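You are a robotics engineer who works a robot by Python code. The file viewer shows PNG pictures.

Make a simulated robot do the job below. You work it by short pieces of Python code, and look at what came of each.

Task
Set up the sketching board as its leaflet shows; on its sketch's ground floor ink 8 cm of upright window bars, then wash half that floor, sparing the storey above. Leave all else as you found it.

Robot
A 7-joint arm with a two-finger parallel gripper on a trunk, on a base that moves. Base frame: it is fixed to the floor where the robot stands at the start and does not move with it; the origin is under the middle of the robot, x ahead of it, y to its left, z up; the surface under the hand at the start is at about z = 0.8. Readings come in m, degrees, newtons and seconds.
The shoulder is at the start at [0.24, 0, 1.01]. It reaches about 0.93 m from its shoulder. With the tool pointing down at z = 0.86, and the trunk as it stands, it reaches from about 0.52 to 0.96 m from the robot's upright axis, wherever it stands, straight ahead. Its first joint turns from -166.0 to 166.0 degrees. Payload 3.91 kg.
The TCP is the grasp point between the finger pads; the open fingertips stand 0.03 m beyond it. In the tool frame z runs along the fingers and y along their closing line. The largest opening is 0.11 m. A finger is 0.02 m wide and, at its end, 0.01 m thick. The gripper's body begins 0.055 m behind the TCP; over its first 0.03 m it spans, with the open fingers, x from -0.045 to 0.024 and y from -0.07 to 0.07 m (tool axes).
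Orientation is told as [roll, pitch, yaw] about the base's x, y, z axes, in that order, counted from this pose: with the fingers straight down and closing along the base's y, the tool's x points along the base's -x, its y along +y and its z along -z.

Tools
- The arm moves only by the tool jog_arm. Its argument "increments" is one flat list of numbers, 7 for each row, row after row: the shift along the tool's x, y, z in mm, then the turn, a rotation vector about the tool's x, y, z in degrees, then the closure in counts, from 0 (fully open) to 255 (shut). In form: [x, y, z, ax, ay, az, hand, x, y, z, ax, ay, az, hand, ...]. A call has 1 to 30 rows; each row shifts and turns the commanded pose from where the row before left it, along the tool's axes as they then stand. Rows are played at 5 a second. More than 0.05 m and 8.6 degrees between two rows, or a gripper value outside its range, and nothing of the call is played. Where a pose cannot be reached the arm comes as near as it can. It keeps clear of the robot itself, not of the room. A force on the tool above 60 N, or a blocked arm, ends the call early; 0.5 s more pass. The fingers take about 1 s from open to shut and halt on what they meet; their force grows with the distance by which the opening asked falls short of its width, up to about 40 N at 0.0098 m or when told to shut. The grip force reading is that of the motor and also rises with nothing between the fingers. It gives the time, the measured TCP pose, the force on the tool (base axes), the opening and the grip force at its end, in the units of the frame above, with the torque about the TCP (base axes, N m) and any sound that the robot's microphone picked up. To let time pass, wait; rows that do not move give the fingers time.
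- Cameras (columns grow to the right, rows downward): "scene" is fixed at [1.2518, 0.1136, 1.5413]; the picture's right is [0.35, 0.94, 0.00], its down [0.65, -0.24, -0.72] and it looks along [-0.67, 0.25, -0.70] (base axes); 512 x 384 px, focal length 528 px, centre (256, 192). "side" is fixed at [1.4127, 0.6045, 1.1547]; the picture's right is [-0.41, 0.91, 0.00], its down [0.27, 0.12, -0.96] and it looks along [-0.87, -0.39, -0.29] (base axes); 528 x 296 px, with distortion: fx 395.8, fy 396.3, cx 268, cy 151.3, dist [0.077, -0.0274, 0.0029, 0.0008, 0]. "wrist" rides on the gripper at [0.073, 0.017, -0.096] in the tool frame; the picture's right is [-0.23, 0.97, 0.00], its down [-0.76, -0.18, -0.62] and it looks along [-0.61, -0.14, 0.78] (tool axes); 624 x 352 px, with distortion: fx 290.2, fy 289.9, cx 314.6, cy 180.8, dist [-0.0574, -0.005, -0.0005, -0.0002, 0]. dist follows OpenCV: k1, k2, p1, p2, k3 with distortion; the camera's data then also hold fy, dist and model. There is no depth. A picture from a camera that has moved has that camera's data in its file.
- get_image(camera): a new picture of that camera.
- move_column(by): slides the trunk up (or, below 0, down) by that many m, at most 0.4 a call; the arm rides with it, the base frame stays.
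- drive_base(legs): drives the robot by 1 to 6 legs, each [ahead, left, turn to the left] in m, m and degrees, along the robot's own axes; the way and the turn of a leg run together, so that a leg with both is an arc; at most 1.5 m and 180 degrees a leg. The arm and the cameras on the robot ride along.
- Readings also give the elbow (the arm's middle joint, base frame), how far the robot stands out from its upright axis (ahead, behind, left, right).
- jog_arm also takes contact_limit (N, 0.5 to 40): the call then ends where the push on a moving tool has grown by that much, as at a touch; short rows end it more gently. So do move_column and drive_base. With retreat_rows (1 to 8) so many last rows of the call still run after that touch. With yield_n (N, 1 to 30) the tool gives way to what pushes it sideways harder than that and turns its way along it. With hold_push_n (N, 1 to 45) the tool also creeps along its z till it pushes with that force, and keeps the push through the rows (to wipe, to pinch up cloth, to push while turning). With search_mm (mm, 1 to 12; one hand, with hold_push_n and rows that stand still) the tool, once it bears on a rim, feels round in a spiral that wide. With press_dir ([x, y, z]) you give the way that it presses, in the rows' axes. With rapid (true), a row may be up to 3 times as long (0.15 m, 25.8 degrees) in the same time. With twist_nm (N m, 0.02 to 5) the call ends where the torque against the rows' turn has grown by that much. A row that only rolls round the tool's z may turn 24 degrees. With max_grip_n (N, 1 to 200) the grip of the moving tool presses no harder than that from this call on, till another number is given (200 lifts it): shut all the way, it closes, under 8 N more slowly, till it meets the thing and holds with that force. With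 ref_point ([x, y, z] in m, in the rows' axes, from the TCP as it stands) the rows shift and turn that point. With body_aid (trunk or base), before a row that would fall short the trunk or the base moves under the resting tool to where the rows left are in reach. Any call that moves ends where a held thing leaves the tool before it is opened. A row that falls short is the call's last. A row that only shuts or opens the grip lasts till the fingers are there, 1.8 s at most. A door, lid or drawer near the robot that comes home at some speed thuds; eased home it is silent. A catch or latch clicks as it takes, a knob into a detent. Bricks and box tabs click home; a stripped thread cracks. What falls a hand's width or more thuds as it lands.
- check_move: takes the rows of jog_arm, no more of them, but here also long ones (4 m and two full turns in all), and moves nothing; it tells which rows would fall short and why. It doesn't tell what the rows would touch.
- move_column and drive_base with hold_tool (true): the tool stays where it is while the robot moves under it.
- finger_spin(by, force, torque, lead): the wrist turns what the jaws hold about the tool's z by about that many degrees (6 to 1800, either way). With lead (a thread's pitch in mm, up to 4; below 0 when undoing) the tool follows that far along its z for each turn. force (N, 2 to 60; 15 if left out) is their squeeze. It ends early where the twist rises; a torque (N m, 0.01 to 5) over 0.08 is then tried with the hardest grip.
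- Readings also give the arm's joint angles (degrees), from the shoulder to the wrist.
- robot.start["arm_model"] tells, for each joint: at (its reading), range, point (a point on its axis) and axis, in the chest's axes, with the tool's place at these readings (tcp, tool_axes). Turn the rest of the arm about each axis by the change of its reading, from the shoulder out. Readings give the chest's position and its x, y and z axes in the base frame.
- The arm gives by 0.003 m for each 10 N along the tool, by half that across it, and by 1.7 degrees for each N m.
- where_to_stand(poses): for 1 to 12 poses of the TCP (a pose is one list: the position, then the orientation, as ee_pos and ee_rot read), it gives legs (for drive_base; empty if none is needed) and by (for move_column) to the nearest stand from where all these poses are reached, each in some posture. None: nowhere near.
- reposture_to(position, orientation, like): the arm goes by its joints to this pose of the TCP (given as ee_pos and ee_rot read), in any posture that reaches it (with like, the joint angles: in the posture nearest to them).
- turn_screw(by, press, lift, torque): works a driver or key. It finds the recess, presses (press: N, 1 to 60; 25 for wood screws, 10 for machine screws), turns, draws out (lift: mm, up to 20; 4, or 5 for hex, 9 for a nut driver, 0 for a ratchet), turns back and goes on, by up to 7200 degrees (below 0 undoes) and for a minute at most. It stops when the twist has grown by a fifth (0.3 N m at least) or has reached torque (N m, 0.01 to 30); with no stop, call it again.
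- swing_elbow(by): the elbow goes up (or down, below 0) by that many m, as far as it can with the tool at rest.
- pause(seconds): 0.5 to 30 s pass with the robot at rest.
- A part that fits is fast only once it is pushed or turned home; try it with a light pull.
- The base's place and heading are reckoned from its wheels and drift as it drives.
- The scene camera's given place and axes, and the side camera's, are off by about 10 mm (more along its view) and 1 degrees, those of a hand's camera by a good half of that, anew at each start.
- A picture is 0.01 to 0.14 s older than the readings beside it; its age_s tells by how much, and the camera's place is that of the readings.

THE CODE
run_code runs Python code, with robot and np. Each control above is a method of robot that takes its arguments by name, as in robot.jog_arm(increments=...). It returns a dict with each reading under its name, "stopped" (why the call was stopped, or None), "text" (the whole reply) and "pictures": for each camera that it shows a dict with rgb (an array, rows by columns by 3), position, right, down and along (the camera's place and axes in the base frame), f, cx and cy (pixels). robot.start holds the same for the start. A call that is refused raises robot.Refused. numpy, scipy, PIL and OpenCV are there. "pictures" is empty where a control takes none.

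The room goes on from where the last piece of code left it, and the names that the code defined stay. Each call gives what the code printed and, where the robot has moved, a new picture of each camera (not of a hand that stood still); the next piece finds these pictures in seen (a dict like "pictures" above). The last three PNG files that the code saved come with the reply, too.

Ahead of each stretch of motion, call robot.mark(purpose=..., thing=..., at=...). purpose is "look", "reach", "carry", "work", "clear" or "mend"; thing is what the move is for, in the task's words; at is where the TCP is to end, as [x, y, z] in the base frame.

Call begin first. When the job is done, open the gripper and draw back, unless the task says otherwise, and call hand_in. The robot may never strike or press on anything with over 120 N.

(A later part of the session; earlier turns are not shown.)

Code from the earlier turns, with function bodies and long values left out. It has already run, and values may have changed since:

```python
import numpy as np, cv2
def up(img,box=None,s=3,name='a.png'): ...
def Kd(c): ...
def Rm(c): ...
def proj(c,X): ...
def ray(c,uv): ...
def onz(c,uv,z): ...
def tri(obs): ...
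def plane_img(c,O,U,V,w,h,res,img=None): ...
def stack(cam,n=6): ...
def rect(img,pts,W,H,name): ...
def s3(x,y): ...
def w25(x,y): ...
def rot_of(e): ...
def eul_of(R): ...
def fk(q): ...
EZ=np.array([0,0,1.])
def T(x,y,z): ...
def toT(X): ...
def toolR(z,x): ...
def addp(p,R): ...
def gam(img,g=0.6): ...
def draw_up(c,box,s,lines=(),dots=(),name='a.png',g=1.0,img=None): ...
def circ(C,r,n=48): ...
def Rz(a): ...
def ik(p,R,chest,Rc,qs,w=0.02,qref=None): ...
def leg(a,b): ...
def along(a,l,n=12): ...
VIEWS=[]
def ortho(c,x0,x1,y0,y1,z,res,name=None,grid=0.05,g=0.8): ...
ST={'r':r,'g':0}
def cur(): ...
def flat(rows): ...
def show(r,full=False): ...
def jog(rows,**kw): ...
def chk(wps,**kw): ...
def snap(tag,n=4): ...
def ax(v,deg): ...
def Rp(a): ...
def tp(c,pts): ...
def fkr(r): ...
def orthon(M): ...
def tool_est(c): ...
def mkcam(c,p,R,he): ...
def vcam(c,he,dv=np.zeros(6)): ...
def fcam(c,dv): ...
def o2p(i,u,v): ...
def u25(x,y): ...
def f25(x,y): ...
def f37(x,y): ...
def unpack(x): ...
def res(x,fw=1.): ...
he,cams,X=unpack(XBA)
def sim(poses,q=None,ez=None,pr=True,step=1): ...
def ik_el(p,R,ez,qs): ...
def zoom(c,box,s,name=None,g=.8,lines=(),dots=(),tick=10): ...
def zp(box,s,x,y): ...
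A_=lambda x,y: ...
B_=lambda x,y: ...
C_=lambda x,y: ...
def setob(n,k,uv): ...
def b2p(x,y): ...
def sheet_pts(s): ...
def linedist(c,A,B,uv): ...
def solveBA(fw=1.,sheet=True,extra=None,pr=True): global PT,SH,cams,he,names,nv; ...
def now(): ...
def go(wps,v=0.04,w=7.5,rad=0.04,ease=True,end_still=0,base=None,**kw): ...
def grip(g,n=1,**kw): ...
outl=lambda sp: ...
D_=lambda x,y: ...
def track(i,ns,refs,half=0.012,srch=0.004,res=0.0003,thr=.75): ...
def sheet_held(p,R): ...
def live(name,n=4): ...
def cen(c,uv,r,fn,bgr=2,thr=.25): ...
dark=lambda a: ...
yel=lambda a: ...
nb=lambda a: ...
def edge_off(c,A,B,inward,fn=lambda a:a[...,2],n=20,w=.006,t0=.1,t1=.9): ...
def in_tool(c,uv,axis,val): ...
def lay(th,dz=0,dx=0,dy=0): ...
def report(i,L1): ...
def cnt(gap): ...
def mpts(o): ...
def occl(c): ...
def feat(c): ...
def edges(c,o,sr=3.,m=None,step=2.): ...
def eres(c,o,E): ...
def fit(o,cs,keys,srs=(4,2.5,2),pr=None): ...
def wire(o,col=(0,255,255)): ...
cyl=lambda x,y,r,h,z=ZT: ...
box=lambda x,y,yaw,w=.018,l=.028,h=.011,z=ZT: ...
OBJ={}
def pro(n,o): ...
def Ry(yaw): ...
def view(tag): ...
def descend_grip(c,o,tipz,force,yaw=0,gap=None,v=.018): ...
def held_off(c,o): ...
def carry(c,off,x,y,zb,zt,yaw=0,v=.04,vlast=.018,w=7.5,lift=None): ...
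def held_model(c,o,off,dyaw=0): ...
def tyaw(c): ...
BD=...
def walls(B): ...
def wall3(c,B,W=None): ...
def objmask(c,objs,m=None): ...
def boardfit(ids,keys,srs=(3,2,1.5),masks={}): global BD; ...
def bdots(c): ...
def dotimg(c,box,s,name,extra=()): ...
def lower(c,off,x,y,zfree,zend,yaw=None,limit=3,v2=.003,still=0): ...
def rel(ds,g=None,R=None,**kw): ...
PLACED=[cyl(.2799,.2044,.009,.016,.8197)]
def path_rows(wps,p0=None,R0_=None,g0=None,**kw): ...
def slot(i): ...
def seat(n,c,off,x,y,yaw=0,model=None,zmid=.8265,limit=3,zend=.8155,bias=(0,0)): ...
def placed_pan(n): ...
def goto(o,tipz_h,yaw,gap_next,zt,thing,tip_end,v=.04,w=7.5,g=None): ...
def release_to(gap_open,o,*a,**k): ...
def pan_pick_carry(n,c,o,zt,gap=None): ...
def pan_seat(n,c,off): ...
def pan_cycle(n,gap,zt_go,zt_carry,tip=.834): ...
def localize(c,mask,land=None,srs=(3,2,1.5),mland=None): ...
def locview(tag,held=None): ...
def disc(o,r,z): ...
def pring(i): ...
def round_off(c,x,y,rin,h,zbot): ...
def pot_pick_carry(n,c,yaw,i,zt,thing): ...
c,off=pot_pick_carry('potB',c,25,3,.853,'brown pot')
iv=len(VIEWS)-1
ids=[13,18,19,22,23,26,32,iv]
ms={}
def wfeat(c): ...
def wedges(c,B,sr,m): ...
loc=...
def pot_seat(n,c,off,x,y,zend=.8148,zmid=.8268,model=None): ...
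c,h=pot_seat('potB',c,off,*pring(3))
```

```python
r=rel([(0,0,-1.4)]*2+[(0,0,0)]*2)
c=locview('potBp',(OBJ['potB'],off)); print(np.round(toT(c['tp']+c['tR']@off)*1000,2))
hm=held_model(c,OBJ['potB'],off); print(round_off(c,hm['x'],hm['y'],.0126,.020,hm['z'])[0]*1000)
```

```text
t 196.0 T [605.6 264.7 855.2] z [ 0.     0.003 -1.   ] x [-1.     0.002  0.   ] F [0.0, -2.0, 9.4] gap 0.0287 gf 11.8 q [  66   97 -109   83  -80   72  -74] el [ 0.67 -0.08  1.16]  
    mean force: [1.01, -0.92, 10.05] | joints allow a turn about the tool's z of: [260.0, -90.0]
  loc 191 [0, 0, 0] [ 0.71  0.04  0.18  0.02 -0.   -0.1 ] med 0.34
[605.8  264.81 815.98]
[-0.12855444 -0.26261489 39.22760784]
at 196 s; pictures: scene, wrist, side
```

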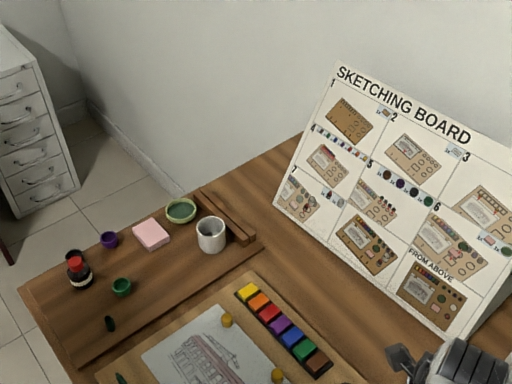

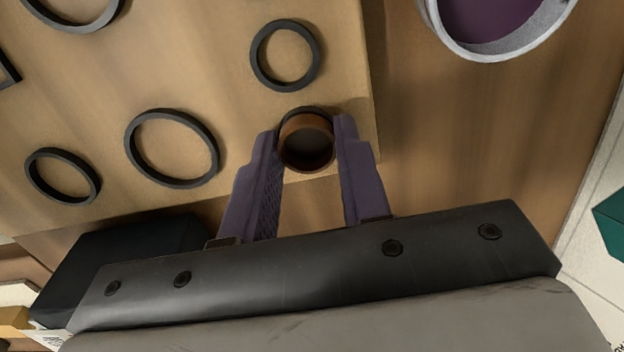

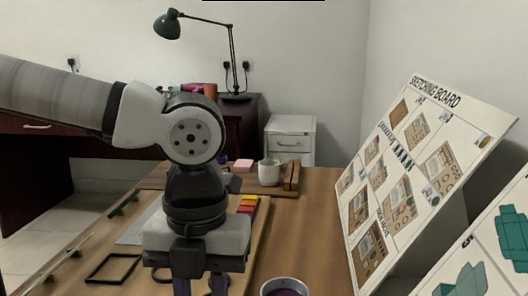

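```python
rel([(0,0,2.0),(0,0,1.8)])
def placed_pot(i): x,y=pring(i); o=cyl(x,y,.015,.020,.8175); PLACED.append(o)
placed_pot(3)
o=OBJ['potP']; r=release_to(.042,o,.843,0,.042,.866,'purple pot',.816); assert not r['stopped']
c=view('potP'); c,off=pot_pick_carry('potP',c,0,2,.853,'purple pot')
c,h=pot_seat('potP',c,off,*pring(2),zend=.8145)
```

```text
t 196.6 T [605.6 264.8 855.3] z [ 0.     0.002 -1.   ] x [-1.     0.002 -0.   ] F [-0.3, -0.4, 2.2] gap 0.0287 gf 12.2 q [  67   97 -109   83  -80   72  -74] el [ 0.67 -0.08  1.16]  
    joints allow a turn about the tool's z of: [260.0, -90.0]
t 197.4 T [606.9 264.6 854.4] z [ 0.     0.002 -1.   ] x [-1.     0.002 -0.   ] F [1.0, -0.3, 0.7] gap 0.0414 gf 0.0 q [  67   97 -109   83  -80   72  -74] el [ 0.67 -0.07  1.16]  
    mean force: [0.3, -0.09, 1.02] | joints allow a turn about the tool's z of: [260.0, -90.0]
t 201.9 T [  5.1 143.7 874. ] z [ 0.002  0.002 -1.   ] x [-1.     0.003 -0.002] F [0.5, 1.2, 0.0] gap 0.0414 gf 0.2 q [   6   99 -106   94  -81   74   -2] el [0.35 0.09 1.18]  
    joints allow a turn about the tool's z of: [190.0, -170.0]
potP {'x': 4.9, 'y': 144.4, 'z': 827.0, 'r': 12.6, 'h': 0.1, 'rms': 0.12, 'n': 66.0}
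t 202.8 T [  5.  143.7 845.7] z [-0.002 -0.005 -1.   ] x [-1.    -0.007  0.002] F [1.2, 1.2, -0.4] gap 0.0414 gf 0.1 q [   6   97 -108   93  -83   72   -3] el [0.35 0.1  1.16]  
    joints allow a turn about the tool's z of: [190.0, -170.0]
t 204.5 T [  5.  143.7 845.9] z [-0.002 -0.005 -1.   ] x [-1.    -0.007  0.002] F [0.3, 0.5, -0.4] gap 0.0293 gf 11.8 q [   6   97 -108   93  -83   72   -3] el [0.35 0.1  1.16]  
    mean force: [0.1, 0.16, -0.29] | joints allow a turn about the tool's z of: [190.0, -170.0]
off [ 0.06  0.07 38.55] 0.11857007207724993
t 209.6 T [565.2 262.3 887.7] z [ 0.002 -0.    -1.   ] x [-1.     0.005 -0.002] F [-0.1, -0.4, 0.0] gap 0.0293 gf 12.3 q [  66  101 -107   88  -78   74  -68] el [ 0.66 -0.07  1.18]  
    joints allow a turn about the tool's z of: [250.0, -100.0]
  loc 304 [0, 0, 0] [-1.51  0.11  0.13 -0.03  0.07 -0.02] med 0.32
off [ 0.13 -0.07 38.55] 0.1190580436954174
t 211.0 T [564.6 265.2 865.4] z [ 0.002 -0.002 -1.   ] x [-1.    -0.004 -0.002] F [0.0, -0.5, -0.1] gap 0.0293 gf 11.6 q [  65   99 -108   87  -80   73  -68] el [ 0.66 -0.06  1.17]  
    joints allow a turn about the tool's z of: [250.0, -100.0]
  loc 253 [0, 0, 0] [-0.87 -0.27 -0.06  0.05  0.16  0.08] med 0.37
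mid [ -0.24   0.67 826.68] yaw 0.27
t 212.8 T [564.2 264.2 856.2] z [ 0.002 -0.    -1.   ] x [-1.     0.003 -0.002] F [-0.5, 0.5, 3.9] gap 0.0293 gf 11.8 q [  65   98 -109   87  -81   72  -68] el [ 0.66 -0.07  1.16]  
    mean force: [0.04, 0.12, 4.53] | joints allow a turn about the tool's z of: [250.0, -100.0]
  loc 230 [0, 0, 0] [-0.54 -0.38  0.19  0.09  0.31 -0.04] med 0.4
end [ -0.2    0.38 817.34] M [-0.04, 0.0, 0.02]
SNAP False
at 213 s; pictures: scene, wrist, side, a.png
```

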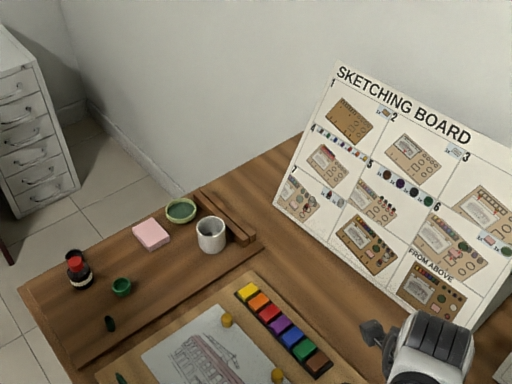

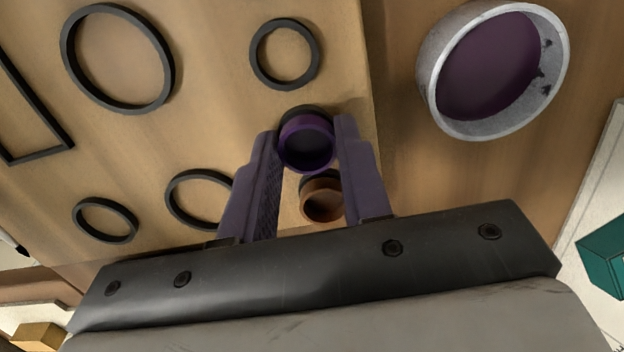

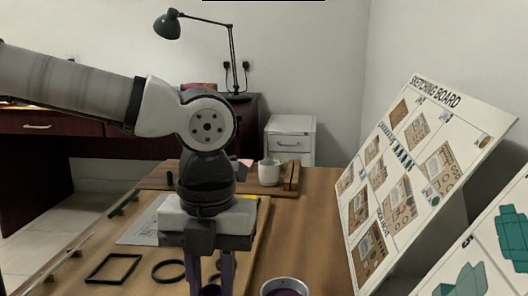

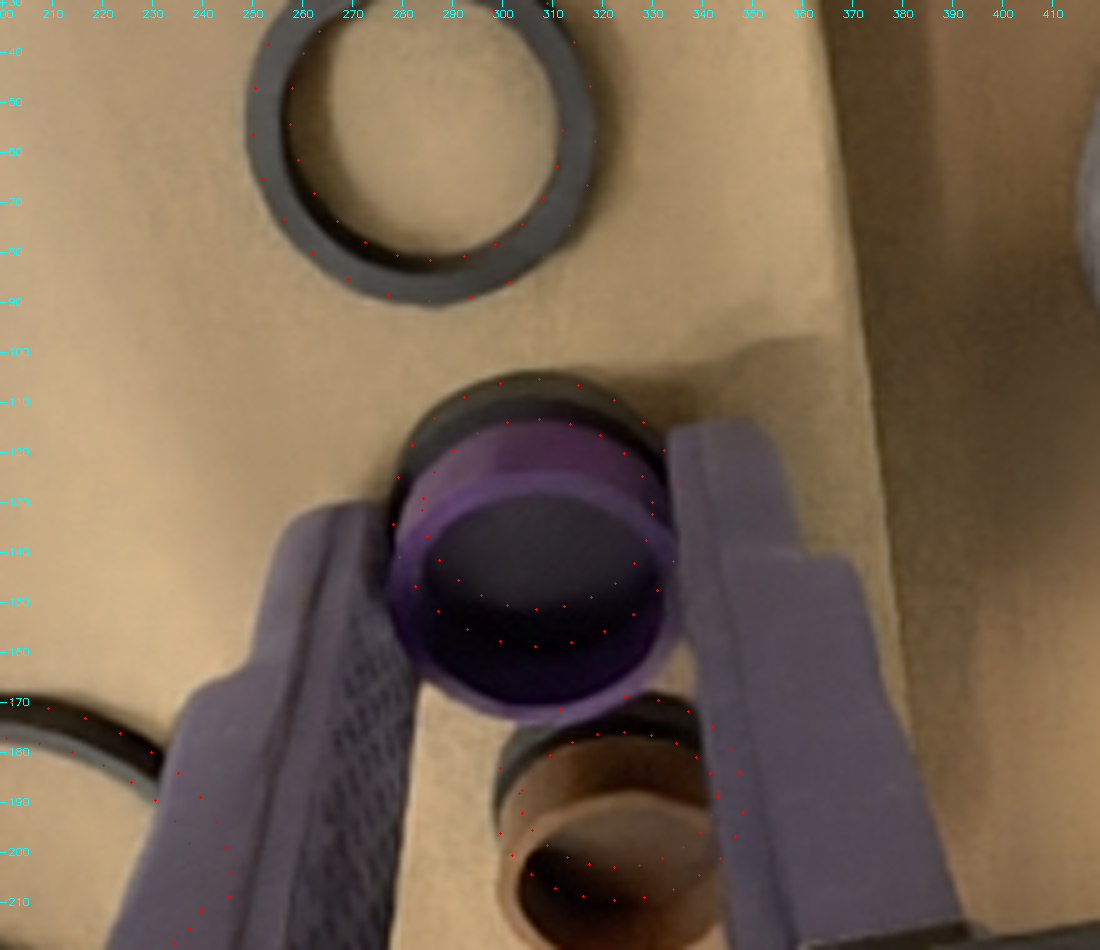

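```python
placed_pot(2)
o=OBJ['potK']; r=release_to(.042,o,.843,0,.042,.884,'black pot',.816); assert not r['stopped']
c=view('potK'); c,off=pot_pick_carry('potK',c,0,1,.877,'black pot')
print(np.round(off*1000,2)); zoom(c,(240,60,380,200),6,'b.png')
```

```text
t 213.8 T [564.2 264.2 856.2] z [ 0.002 -0.    -1.   ] x [-1.     0.003 -0.002] F [-0.3, -0.1, -0.8] gap 0.0412 gf 0.1 q [  65   98 -109   87  -81   72  -68] el [ 0.66 -0.07  1.16]  
    mean force: [0.23, -0.03, 0.28] | joints allow a turn about the tool's z of: [250.0, -100.0]
t 218.4 T [  5.2  77.3 870.2] z [-0.     0.007 -1.   ] x [-1.    -0.002  0.   ] F [0.2, 0.1, -0.3] gap 0.0412 gf 0.1 q [   6  101 -107  105  -83   71    9] el [0.35 0.09 1.19]  
    joints allow a turn about the tool's z of: [170.0, -180.0]
potK {'x': 5.9, 'y': 77.0, 'z': 827.0, 'r': 12.6, 'h': 0.1, 'rms': 0.15, 'n': 35.0}
t 219.4 T [  6.9  75.4 844.9] z [ 0.002  0.002 -1.   ] x [-1.     0.002 -0.002] F [0.9, -0.1, 0.1] gap 0.0412 gf 0.1 q [   5   99 -109  104  -85   69    9] el [0.34 0.1  1.17]  
    joints allow a turn about the tool's z of: [170.0, -180.0]
t 221.3 T [  6.6  75.3 844.8] z [ 0.002  0.002 -1.   ] x [-1.     0.005 -0.002] F [0.7, 0.0, -0.4] gap 0.0296 gf 11.7 q [   5   99 -109  104  -85   69    9] el [0.34 0.1  1.17]  
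    mean force: [0.17, -0.19, -0.01] | joints allow a turn about the tool's z of: [170.0, -180.0]
off [ 0.63 -0.13 38.01] 0.08648364594891611
t 227.1 T [523.3 264.5 884.3] z [ 0.002 -0.002 -1.   ] x [-1.    -0.    -0.002] F [0.2, -1.1, 0.5] gap 0.0296 gf 11.7 q [  63  100 -106   91  -80   74  -62] el [ 0.65 -0.06  1.19]  
    joints allow a turn about the tool's z of: [250.0, -110.0]
  loc 303 [0, 0, 0] [-0.97  0.01  0.03 -0.07  0.11 -0.13] med 0.35
off [ 0.57 -0.08 38.01] 0.0900280614033325
[ 0.57  0.   38.01]
at 227 s; pictures: scene, wrist, side, a.png, b.png
```

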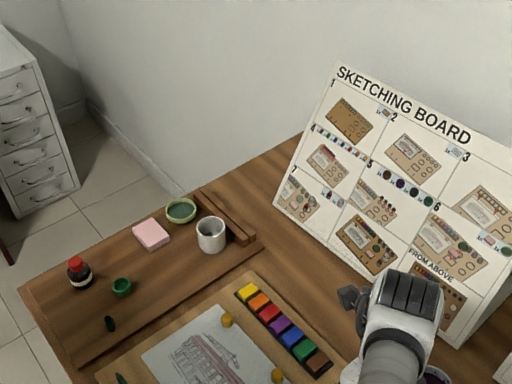

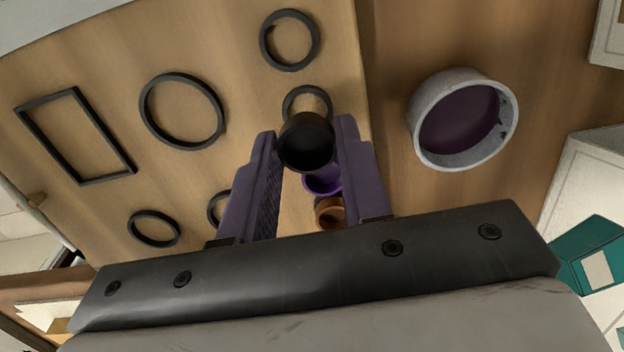

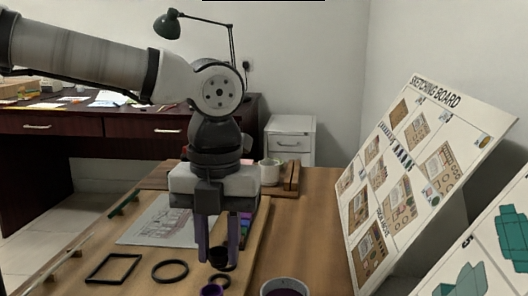

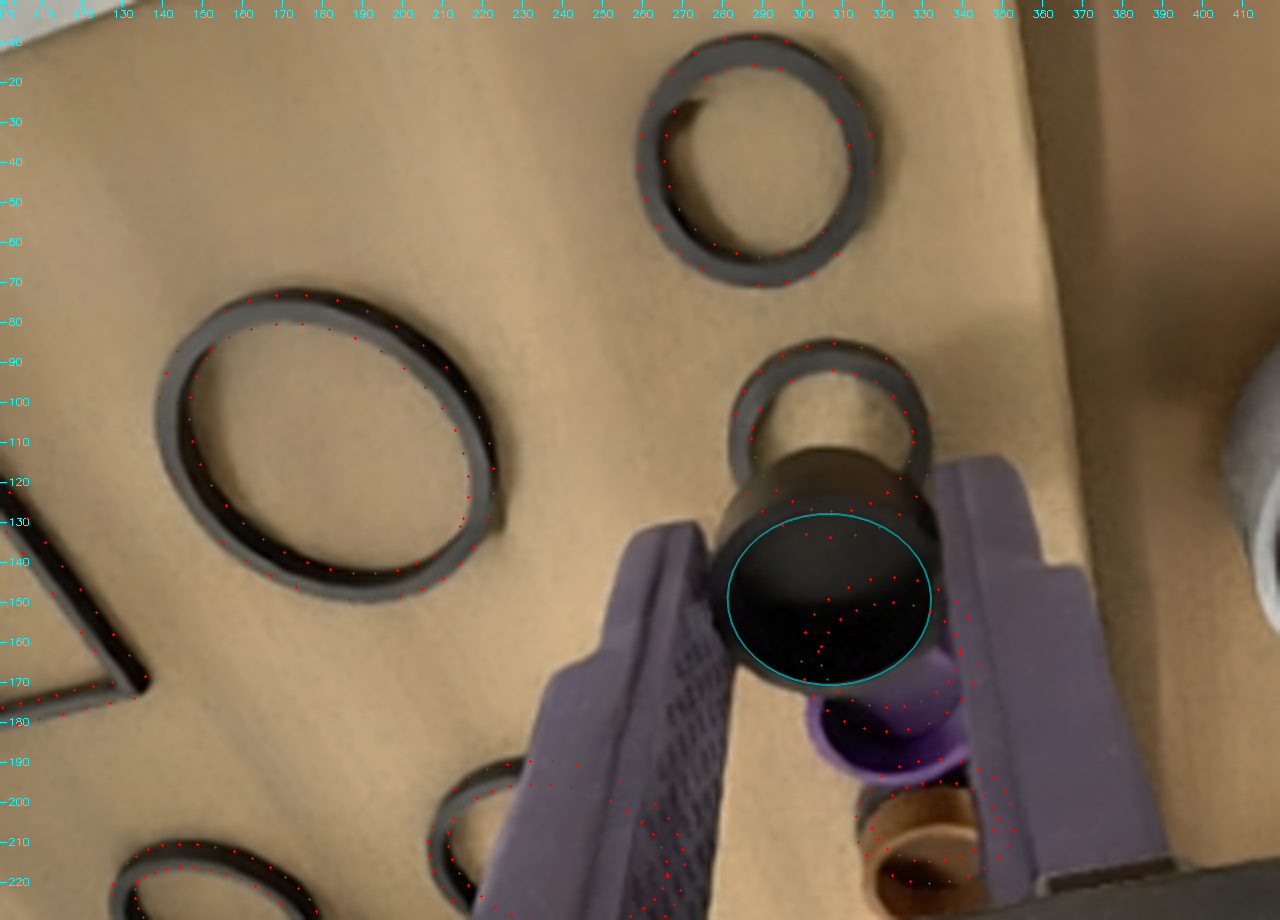

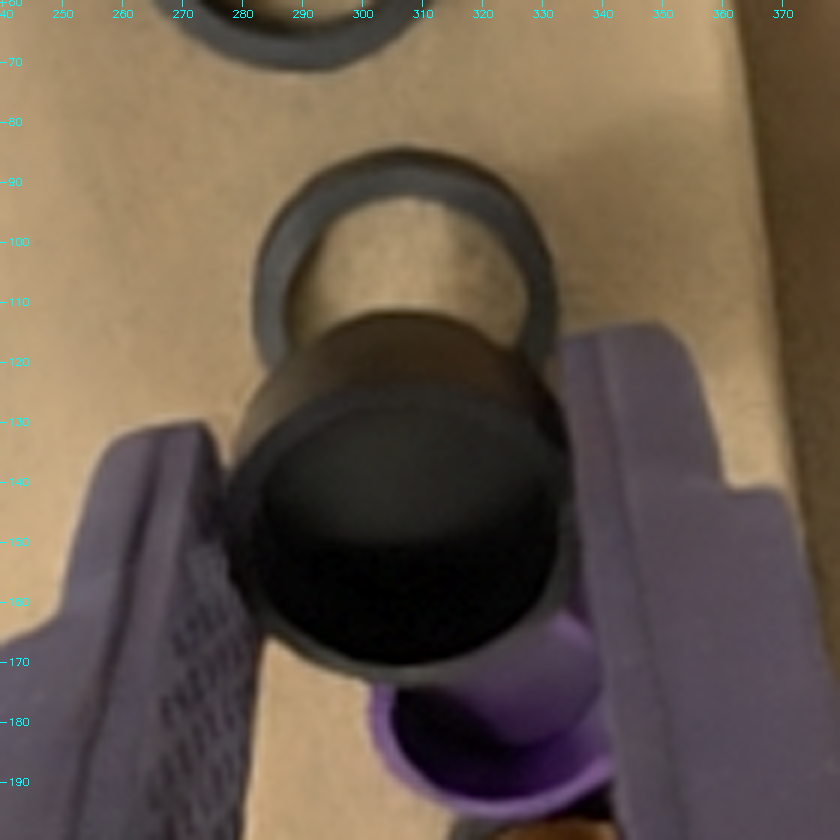

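```python
c,h=pot_seat('potK',c,off,*pring(1),zend=.8148)
assert h[2]<.8192
placed_pot(1)
o=OBJ['potG']; r=release_to(.042,o,.843,0,.042,.866,'green pot',.816); assert not r['stopped']
c=view('potG'); c,off=pot_pick_carry('potG',c,0,0,.853,'green pot')
c,h=pot_seat('potG',c,off,*pring(0),zend=.8148)
```

```text
t 228.5 T [522.7 264.3 864.8] z [ 0.002  0.    -1.   ] x [-1.    -0.007 -0.002] F [-0.7, -0.2, 0.8] gap 0.0296 gf 11.8 q [  62   99 -108   91  -81   73  -62] el [ 0.65 -0.06  1.17]  
    joints allow a turn about the tool's z of: [250.0, -110.0]
  loc 238 [0, 0, 0] [-1.42 -0.27 -0.05 -0.08  0.02 -0.06] med 0.35
mid [ -0.97   0.38 826.48] yaw 0.4
t 230.1 T [522.9 264.6 854.3] z [ 0.005  0.005 -1.   ] x [-1.     0.003 -0.005] F [0.4, 0.2, 2.3] gap 0.0296 gf 11.4 q [  62   98 -108   91  -82   72  -61] el [ 0.65 -0.06  1.17]  
    mean force: [0.34, -0.21, 2.22] | joints allow a turn about the tool's z of: [250.0, -110.0]
  loc 211 [0, 0, 0] [-0.85  0.66 -0.5  -0.05  0.   -0.09] med 0.4
end [ -0.52   0.02 816.84] M [0.01, 0.02, 0.01]
SNAP False
t 230.9 T [521.5 264.6 853.7] z [ 0.005  0.005 -1.   ] x [-1.     0.003 -0.005] F [-0.5, -0.2, -0.5] gap 0.0413 gf 0.1 q [  62   98 -108   91  -82   72  -61] el [ 0.65 -0.06  1.17]  
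    mean force: [0.2, -0.15, 1.89] | joints allow a turn about the tool's z of: [250.0, -110.0]
t 234.6 T [114.3 110.3 873.8] z [ 0.  0. -1.] x [-1.     0.005  0.   ] F [0.5, -1.2, -0.3] gap 0.0413 gf 0.0 q [  23  102 -106  114  -85   71    1] el [0.45 0.08 1.2 ]  
    joints allow a turn about the tool's z of: [180.0, -170.0]
potG {'x': 112.7, 'y': 110.5, 'z': 827.0, 'r': 12.6, 'h': 0.1, 'rms': 0.13, 'n': 68.0}
t 235.5 T [112.4 112.  847.5] z [-0.002 -0.005 -1.   ] x [-1.    -0.004  0.002] F [0.7, -0.2, 1.0] gap 0.0413 gf 0.1 q [  22  100 -109  113  -87   69    0] el [0.45 0.08 1.18]  
    joints allow a turn about the tool's z of: [180.0, -170.0]
t 237.2 T [112.4 112.  847.6] z [ 0.    -0.002 -1.   ] x [-1.    -0.005 -0.   ] F [-0.2, -0.2, 0.0] gap 0.0293 gf 12.6 q [  22  100 -109  113  -88   69    1] el [0.45 0.08 1.18]  
    mean force: [0.31, 0.03, 0.16] | joints allow a turn about the tool's z of: [180.0, -170.0]
off [-0.74 -0.07 40.08] 0.10383113435475627
t 241.1 T [477.4 263.2 884.3] z [-0.002  0.003 -1.   ] x [-1.    -0.002  0.002] F [-0.1, 0.1, 0.0] gap 0.0293 gf 11.6 q [  60  101 -106   95  -80   73  -56] el [ 0.64 -0.04  1.19]  
    joints allow a turn about the tool's z of: [240.0, -110.0]
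  loc 173 [0, 0, 20] [-1.16 -0.36 -0.08  0.05  0.02 -0.  ] med 0.26
off [-0.77 -0.25 40.07] 0.0949285905864446
t 242.3 T [480.7 263.9 867.3] z [-0.005  0.003 -1.   ] x [-1.     0.002  0.005] F [-1.1, 0.0, 0.1] gap 0.0293 gf 12.4 q [  60  100 -108   94  -81   72  -56] el [ 0.64 -0.05  1.18]  
    joints allow a turn about the tool's z of: [240.0, -110.0]
  loc 161 [0, 0, 22] [-1.17  0.54  0.55 -0.01 -0.03  0.04] med 0.37
mid [  0.15   0.4  827.81] yaw -0.12
t 244.1 T [479.4 264.2 857.7] z [ 0.005 -0.005 -1.   ] x [-1.     0.005 -0.005] F [0.3, -0.8, 6.0] gap 0.0293 gf 11.6 q [  59   99 -109   93  -82   72  -56] el [ 0.64 -0.04  1.17]  
    mean force: [1.14, -0.46, 4.83] | joints allow a turn about the tool's z of: [240.0, -110.0]
  loc 153 [0, 0, 26] [-1.65 -0.29 -0.18  0.07 -0.01  0.17] med 0.32
end [ -0.53  -0.71 816.99] M [0.0, -0.02, 0.02]
SNAP False
at 244 s; pictures: scene, wrist, side, a.png
```

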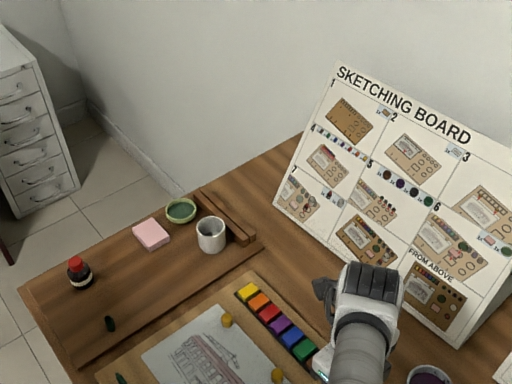

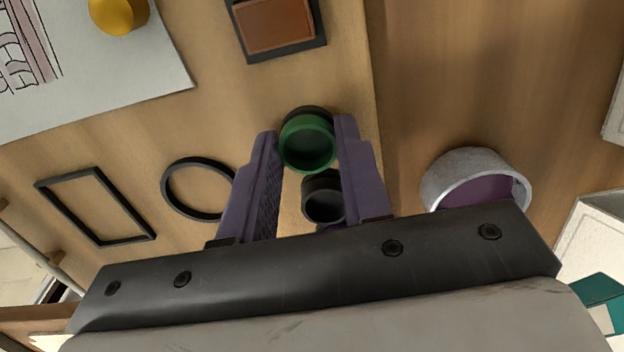

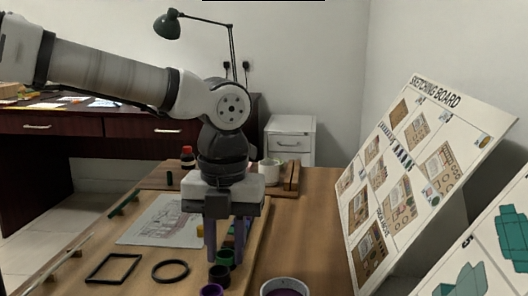

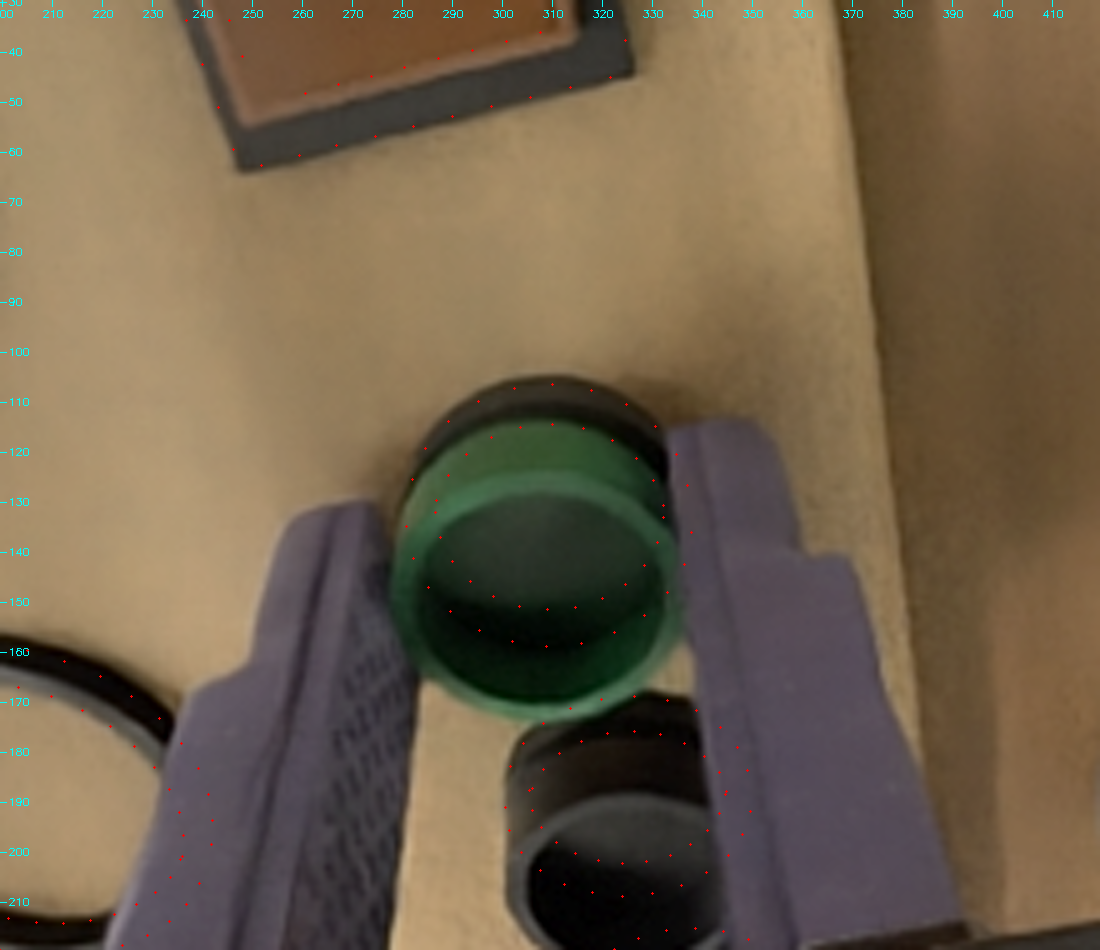

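```python
placed_pot(0)
o=OBJ['sponge']; o.update(w=.0595,l=.0435,h=.016)
r=release_to(.042,o,.848,0,.054,.868,'pink block',.815); assert not r['stopped']
c=view('sponge'); o=fit(o,[c],['x','y','yaw']); pro('sponge',o); print(np.round(toT(c['tp'])*1000,1))
o3=fit(o,[c,cams[5],cams[4],cams[59],cams[20]],['x','y','yaw','w','l','h']); pro('dims',o3)
zoom(c,(200,0,500,200),5,'a.png',lines=wire(o))
```

```text
t 245.3 T [479.3 264.1 857.8] z [ 0.007 -0.007 -1.   ] x [-1.     0.003 -0.007] F [0.1, -0.9, 0.5] gap 0.0412 gf 0.2 q [  59   99 -109   93  -82   72  -56] el [ 0.64 -0.04  1.17]  
    mean force: [-0.3, 0.09, -0.03] | joints allow a turn about the tool's z of: [240.0, -110.0]
t 249.0 T [ 40.8 207.8 877.1] z [-0.002  0.002 -1.   ] x [-1.    -0.005  0.002] F [-0.3, -1.0, -1.0] gap 0.0546 gf 0.1 q [  10   98 -106   87  -81   75  -13] el [0.37 0.1  1.17]  
    joints allow a turn about the tool's z of: [190.0, -160.0]
sponge {'x': 41.1, 'y': 210.2, 'z': 807.0, 'w': 59.5, 'l': 43.5, 'h': 16.0, 'yaw': -0.04, 'rms': 0.16, 'n': 169.0}
[ 40.9 207.7 876.1]
dims {'x': 40.7, 'y': 210.2, 'z': 807.0, 'w': 59.4, 'l': 43.5, 'h': 16.3, 'yaw': -0.04, 'rms': 0.25, 'n': 558.0}
at 249 s; pictures: scene, wrist, side, a.png
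```

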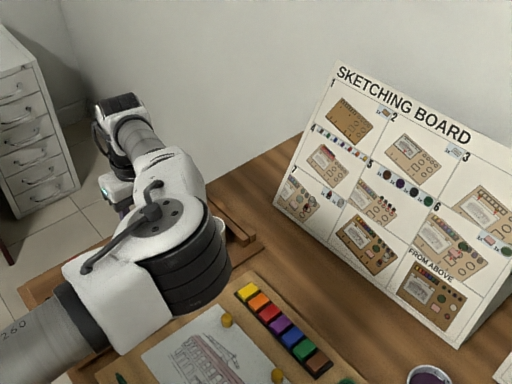

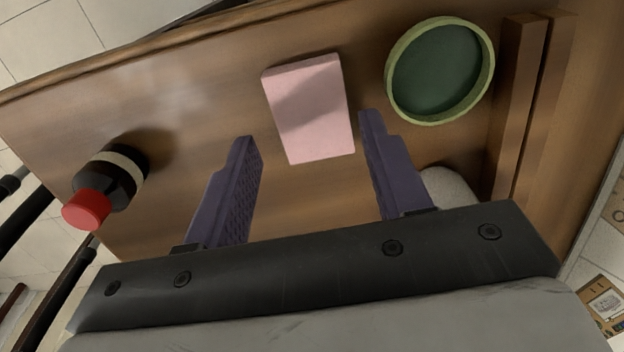

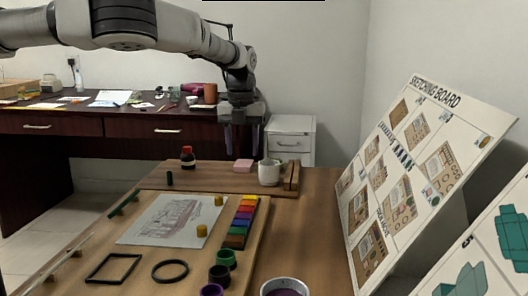

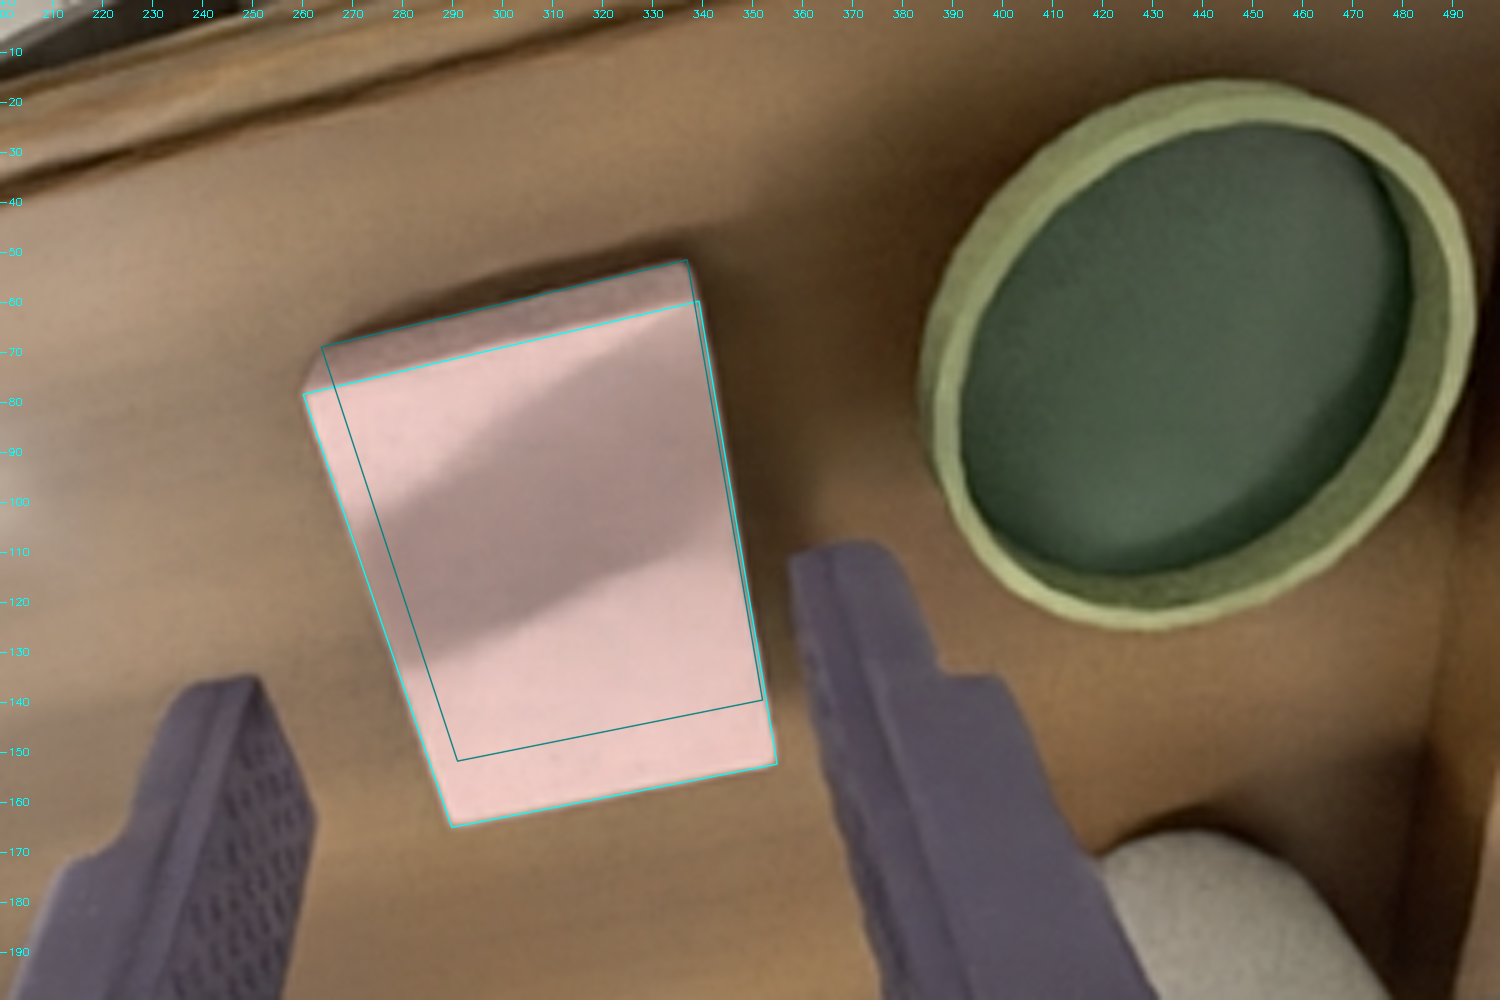

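```python
ok=descend_grip(c,o,.815,11,yaw=o['yaw']); assert ok
c=view('spongeg'); o2=fit(o,[c],['x','y'],srs=(3,2)); off=held_off(c,o2); print('off',np.round(off*1000,2)); off[1]=0
x,y=BD['rx'],BD['ry']; robot.mark(purpose='carry',thing='pink block',at=list(T(x,y,.856)))
carry(c,off,x,y,.846,.853); assert not ST['r']['stopped']
c=locview('spongeh',(OBJ['sponge'],off)); oh=fit(held_model(c,OBJ['sponge'],off),[c],['x','y','yaw'],srs=(2,2)); pro('held',oh); off2=held_off(c,oh); print(np.round(off2*1000,2),tyaw(c))
dotimg(c,(150,0,480,230),4.5,'a.png',wire(oh))
```

```text
t 250.1 T [ 42.1 210.7 845.8] z [ 0.     0.002 -1.   ] x [-1.     0.002 -0.   ] F [-0.3, 0.8, -0.6] gap 0.0546 gf 0.1 q [   9   96 -108   85  -83   72  -13] el [0.37 0.1  1.15]  
    joints allow a turn about the tool's z of: [190.0, -150.0]
t 251.5 T [ 41.6 211.  844.9] z [-0.002  0.003 -1.   ] x [-1.     0.002  0.002] F [-0.5, 0.1, -0.3] gap 0.0436 gf 10.6 q [   9   96 -108   85  -83   72  -13] el [0.37 0.1  1.15]  
    mean force: [-0.2, -0.23, 0.15] | joints allow a turn about the tool's z of: [190.0, -150.0]
off [ 0.59  0.07 37.24]
t 255.1 T [505.  103.8 885.7] z [ 0.002 -0.002 -1.   ] x [-1.     0.003 -0.002] F [-0.3, 0.0, -0.4] gap 0.043 gf 10.3 q [  82  108 -106  125  -84   67  -49] el [ 0.7  -0.17  1.23]  
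    joints allow a turn about the tool's z of: [140.0, -120.0]
  loc 144 [0, 0, 0] [-1.13 -0.42 -0.81 -0.13 -0.31 -0.03] med 0.38
held {'x': 503.4, 'y': 104.3, 'z': 847.3, 'w': 59.5, 'l': 43.5, 'h': 16.0, 'yaw': -0.2, 'rms': 0.14, 'n': 128.0}
[ 0.67  0.29 37.24] -0.19198181493041416
at 255 s; pictures: scene, wrist, side, a.png
```

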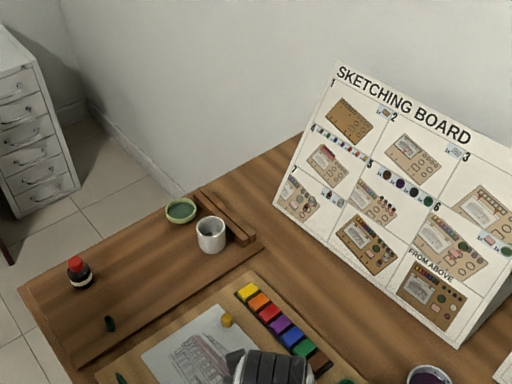

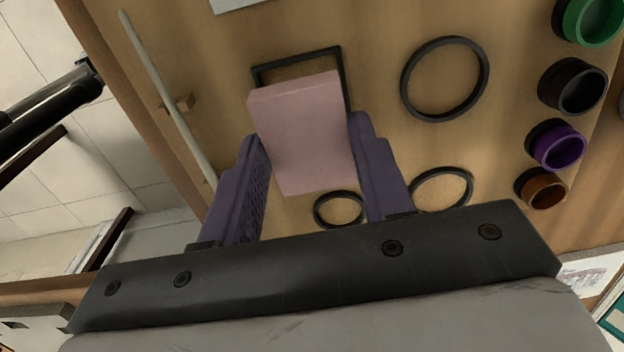

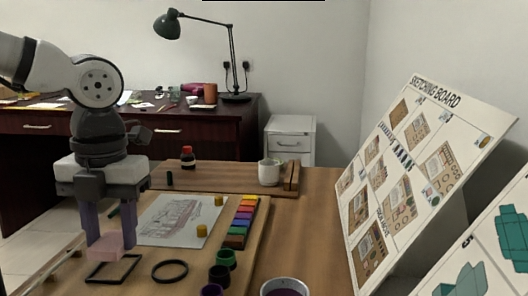

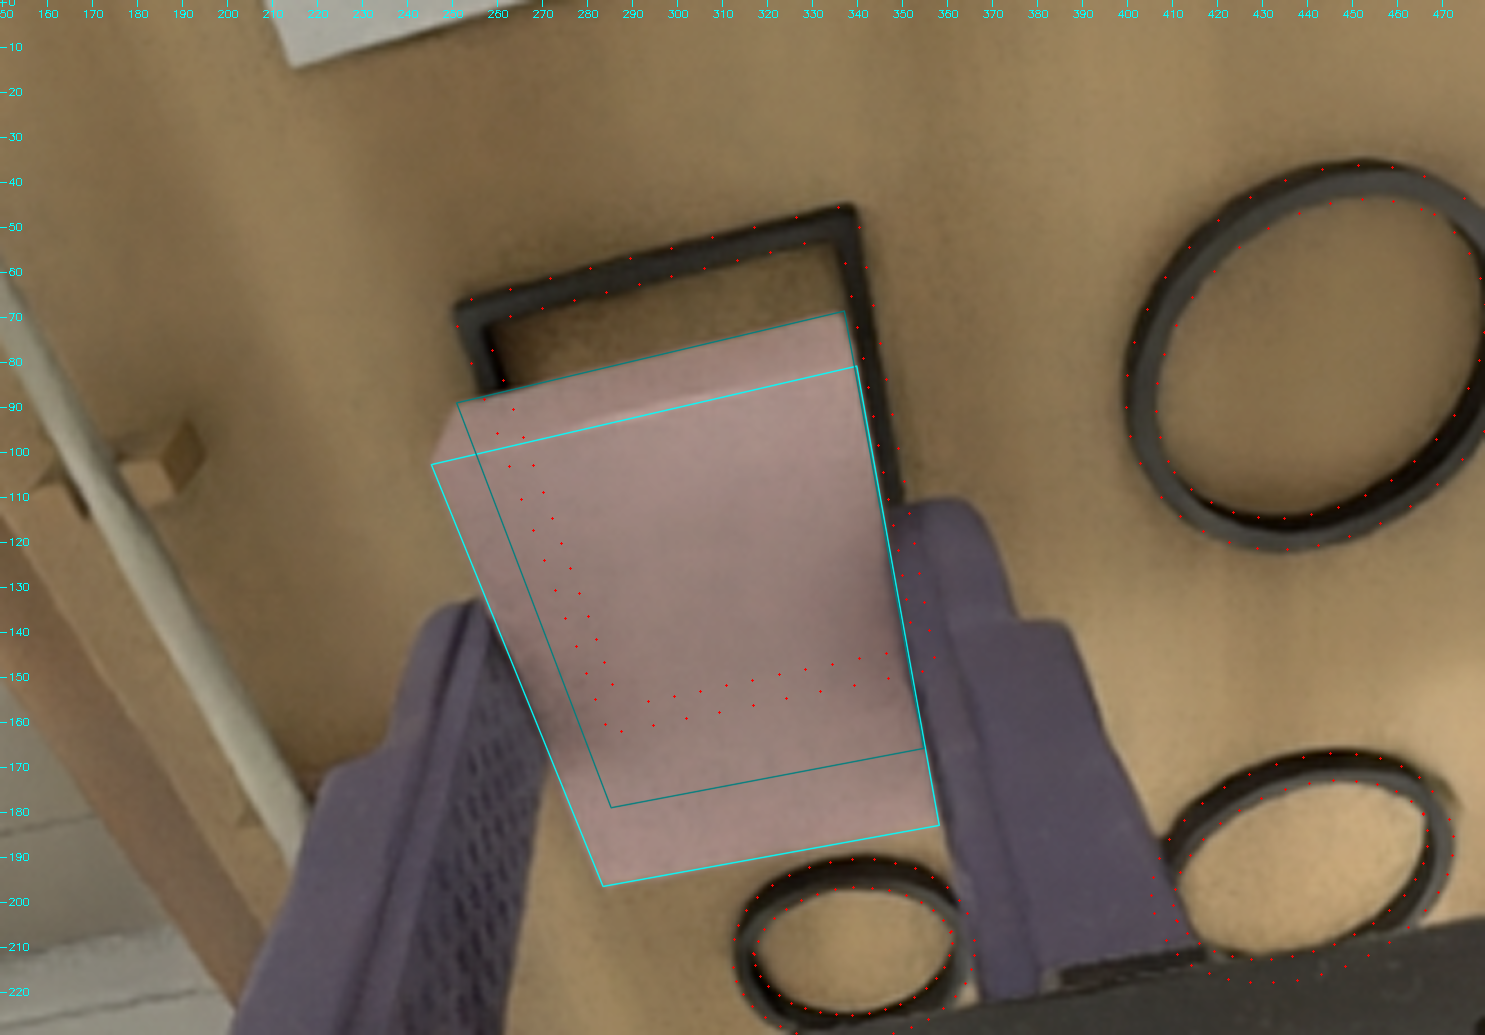

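```python
off=np.array([.00065,.00015,off[2]])
c,h=pot_seat('sponge',c,off,BD['rx'],BD['ry'],zend=.8150)
dotimg(c,(180,0,480,230),4.5,'a.png')
```

```text
t 256.7 T [505.1 104.8 864.7] z [-0.002  0.003 -1.   ] x [-1.    -0.     0.002] F [-0.6, 1.1, 0.3] gap 0.043 gf 10.6 q [  82  106 -109  124  -87   65  -48] el [ 0.7  -0.17  1.22]  
    joints allow a turn about the tool's z of: [220.0, -120.0]
  loc 122 [0, 0, 0] [-0.13 -0.36 -0.46 -0.07 -0.13 -0.28] med 0.34
mid [ -0.01   0.3  826.53] yaw -0.31
t 258.3 T [505.6 105.2 854.9] z [-0.005 -0.    -1.   ] x [-1.    -0.007  0.005] F [0.4, 0.2, 2.1] gap 0.043 gf 10.2 q [  81  105 -110  124  -88   65  -49] el [ 0.7  -0.16  1.21]  
    mean force: [0.62, 0.72, 2.06] | joints allow a turn about the tool's z of: [220.0, -120.0]
  loc 85 [0, 0, 0] [-0.5  -0.5  -2.04 -0.01 -0.01 -0.28] med 0.33
end [ -0.03   0.45 815.55] M [0.09, -0.06, 0.0]
SNAP False
at 258 s; pictures: scene, wrist, side, a.png
```

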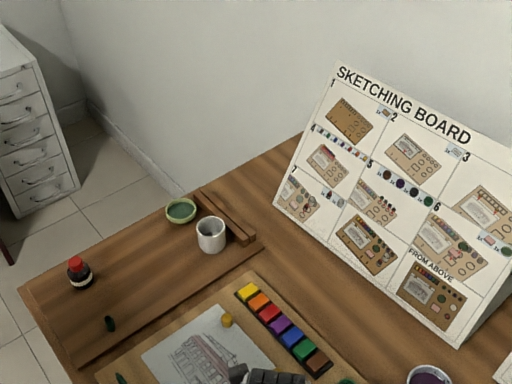

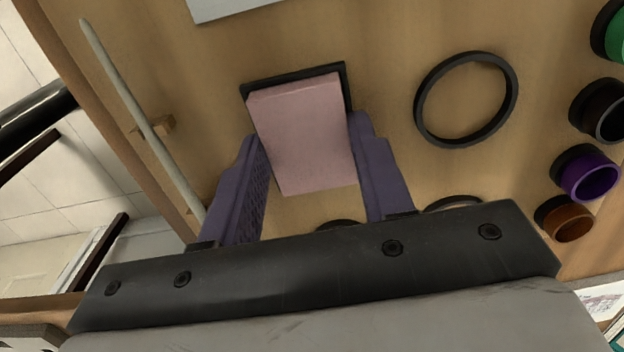

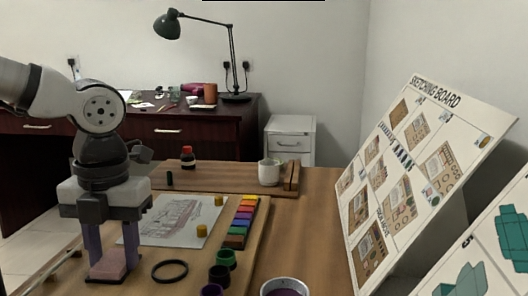

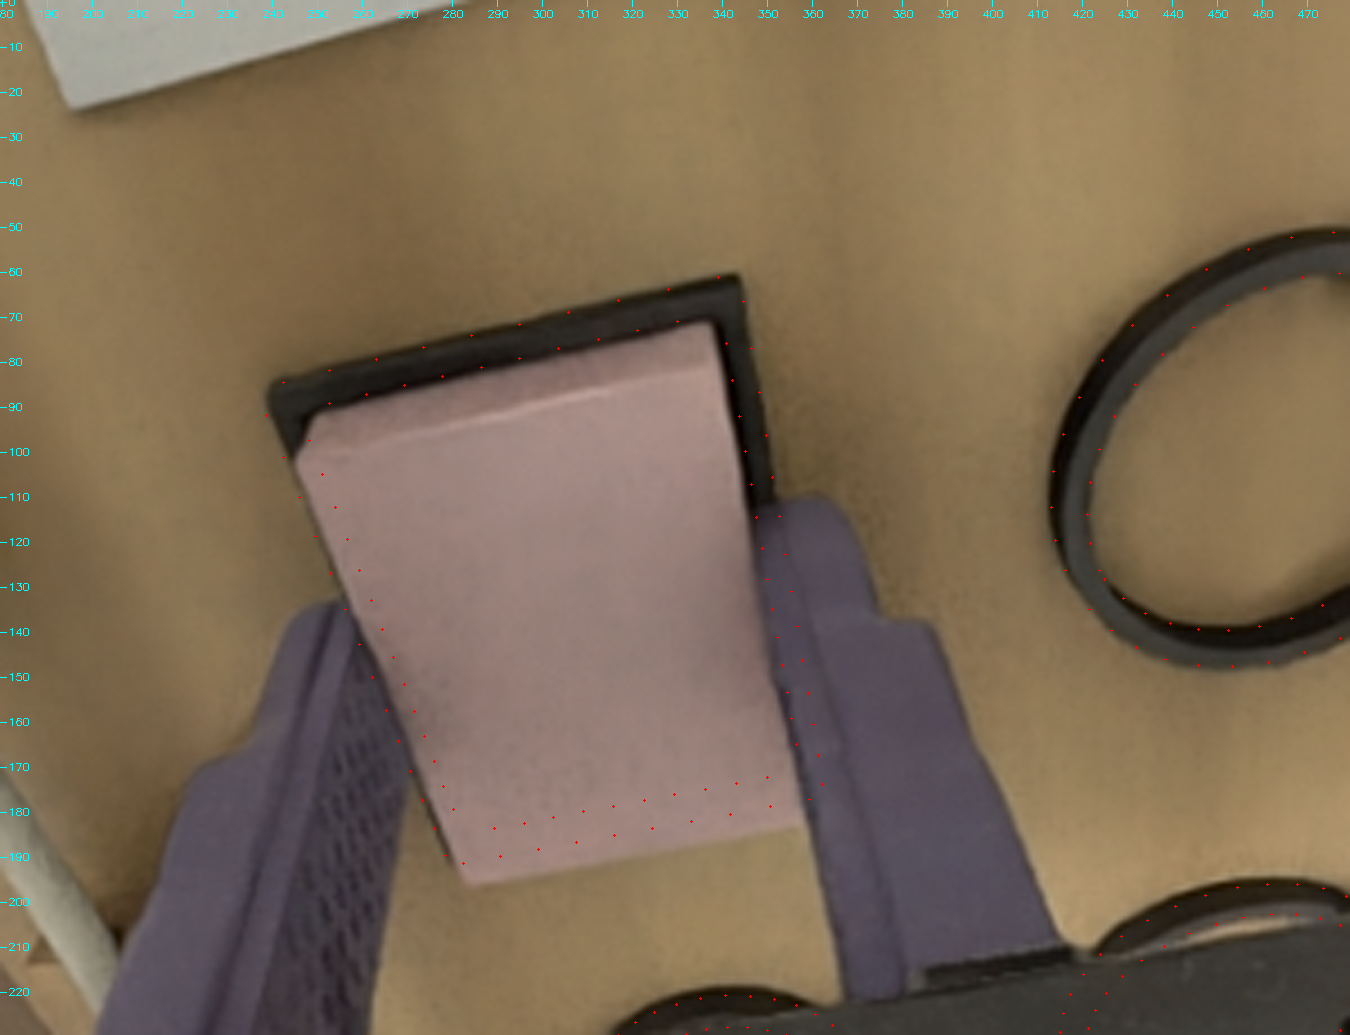

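```python
r=rel([(0,0,-1.2)]*2+[(0,0,0)]*2)
PLACED.append(box(BD['rx'],BD['ry'],0,.06,.044,.016,.8175))
rel([(0,0,2.5)])
o=OBJ['dish']; r=release_to(.056,o,.846,-50,.068,.876,'dish',.816); assert not r['stopped']
c=view('dish'); iv=len(VIEWS)-1
isp=[i for i,v in enumerate(VIEWS) if v['tag'] in('sponge','spongeg')]
dD=fit(disc(o,.0288,.8255),[cams[i] for i in isp+[iv,59]],['x','y','z','r'],srs=(3,2,1.5)); pro('outer',dD)
dI=fit(disc(dD,.0262,dD['z']),[cams[i] for i in isp+[iv,59,4]],['x','y','z','r'],srs=(2,1.5)); pro('inner',dI)
zoom(c,(200,20,430,220),6,'a.png',lines=wire(dD)+wire(dI)); zoom(cams[isp[0]],(370,0,510,140),8,'b.png',lines=wire(dD)+wire(dI)); zoom(cams[1],(360,40,430,110),14,'c.png',lines=wire(dD)+wire(dI))
```

```text
t 259.2 T [505.5 105.2 854.8] z [-0.005 -0.    -1.   ] x [-1.    -0.007  0.005] F [0.2, -0.6, 6.7] gap 0.043 gf 10.0 q [  81  105 -110  124  -88   65  -49] el [ 0.7  -0.16  1.21]  
    mean force: [0.36, -0.02, 7.68] | joints allow a turn about the tool's z of: [220.0, -120.0]
t 259.6 T [505.5 105.2 854.8] z [-0.005 -0.    -1.   ] x [-1.    -0.007  0.005] F [0.6, -0.8, 3.1] gap 0.043 gf 10.5 q [  81  105 -110  124  -88   65  -49] el [ 0.7  -0.16  1.21]  
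    joints allow a turn about the tool's z of: [220.0, -120.0]
t 260.4 T [506.2 104.5 852.7] z [-0.005 -0.002 -1.   ] x [-1.    -0.007  0.005] F [-0.5, -0.6, -0.3] gap 0.056 gf 0.1 q [  81  105 -110  124  -88   65  -49] el [ 0.7  -0.16  1.21]  
    mean force: [0.13, 0.11, 1.75] | joints allow a turn about the tool's z of: [220.0, -120.0]
t 264.4 T [ 30.4 285.2 879.1] z [-0.002  0.003 -1.   ] x [-0.639  0.769  0.003] F [0.2, 0.7, 1.5] gap 0.0675 gf 0.1 q [   3   98 -110   66  -75   75   23] el [0.33 0.09 1.17]  
    joints allow a turn about the tool's z of: [150.0, -190.0]
outer {'x': 31.4, 'y': 285.3, 'z': 825.8, 'r': 27.9, 'h': 0.1, 'rms': 0.3, 'n': 445.0}
inner {'x': 30.9, 'y': 284.1, 'z': 826.1, 'r': 26.5, 'h': 0.1, 'rms': 0.23, 'n': 422.0}
at 264 s; pictures: scene, wrist, side, a.png, b.png, c.png
```

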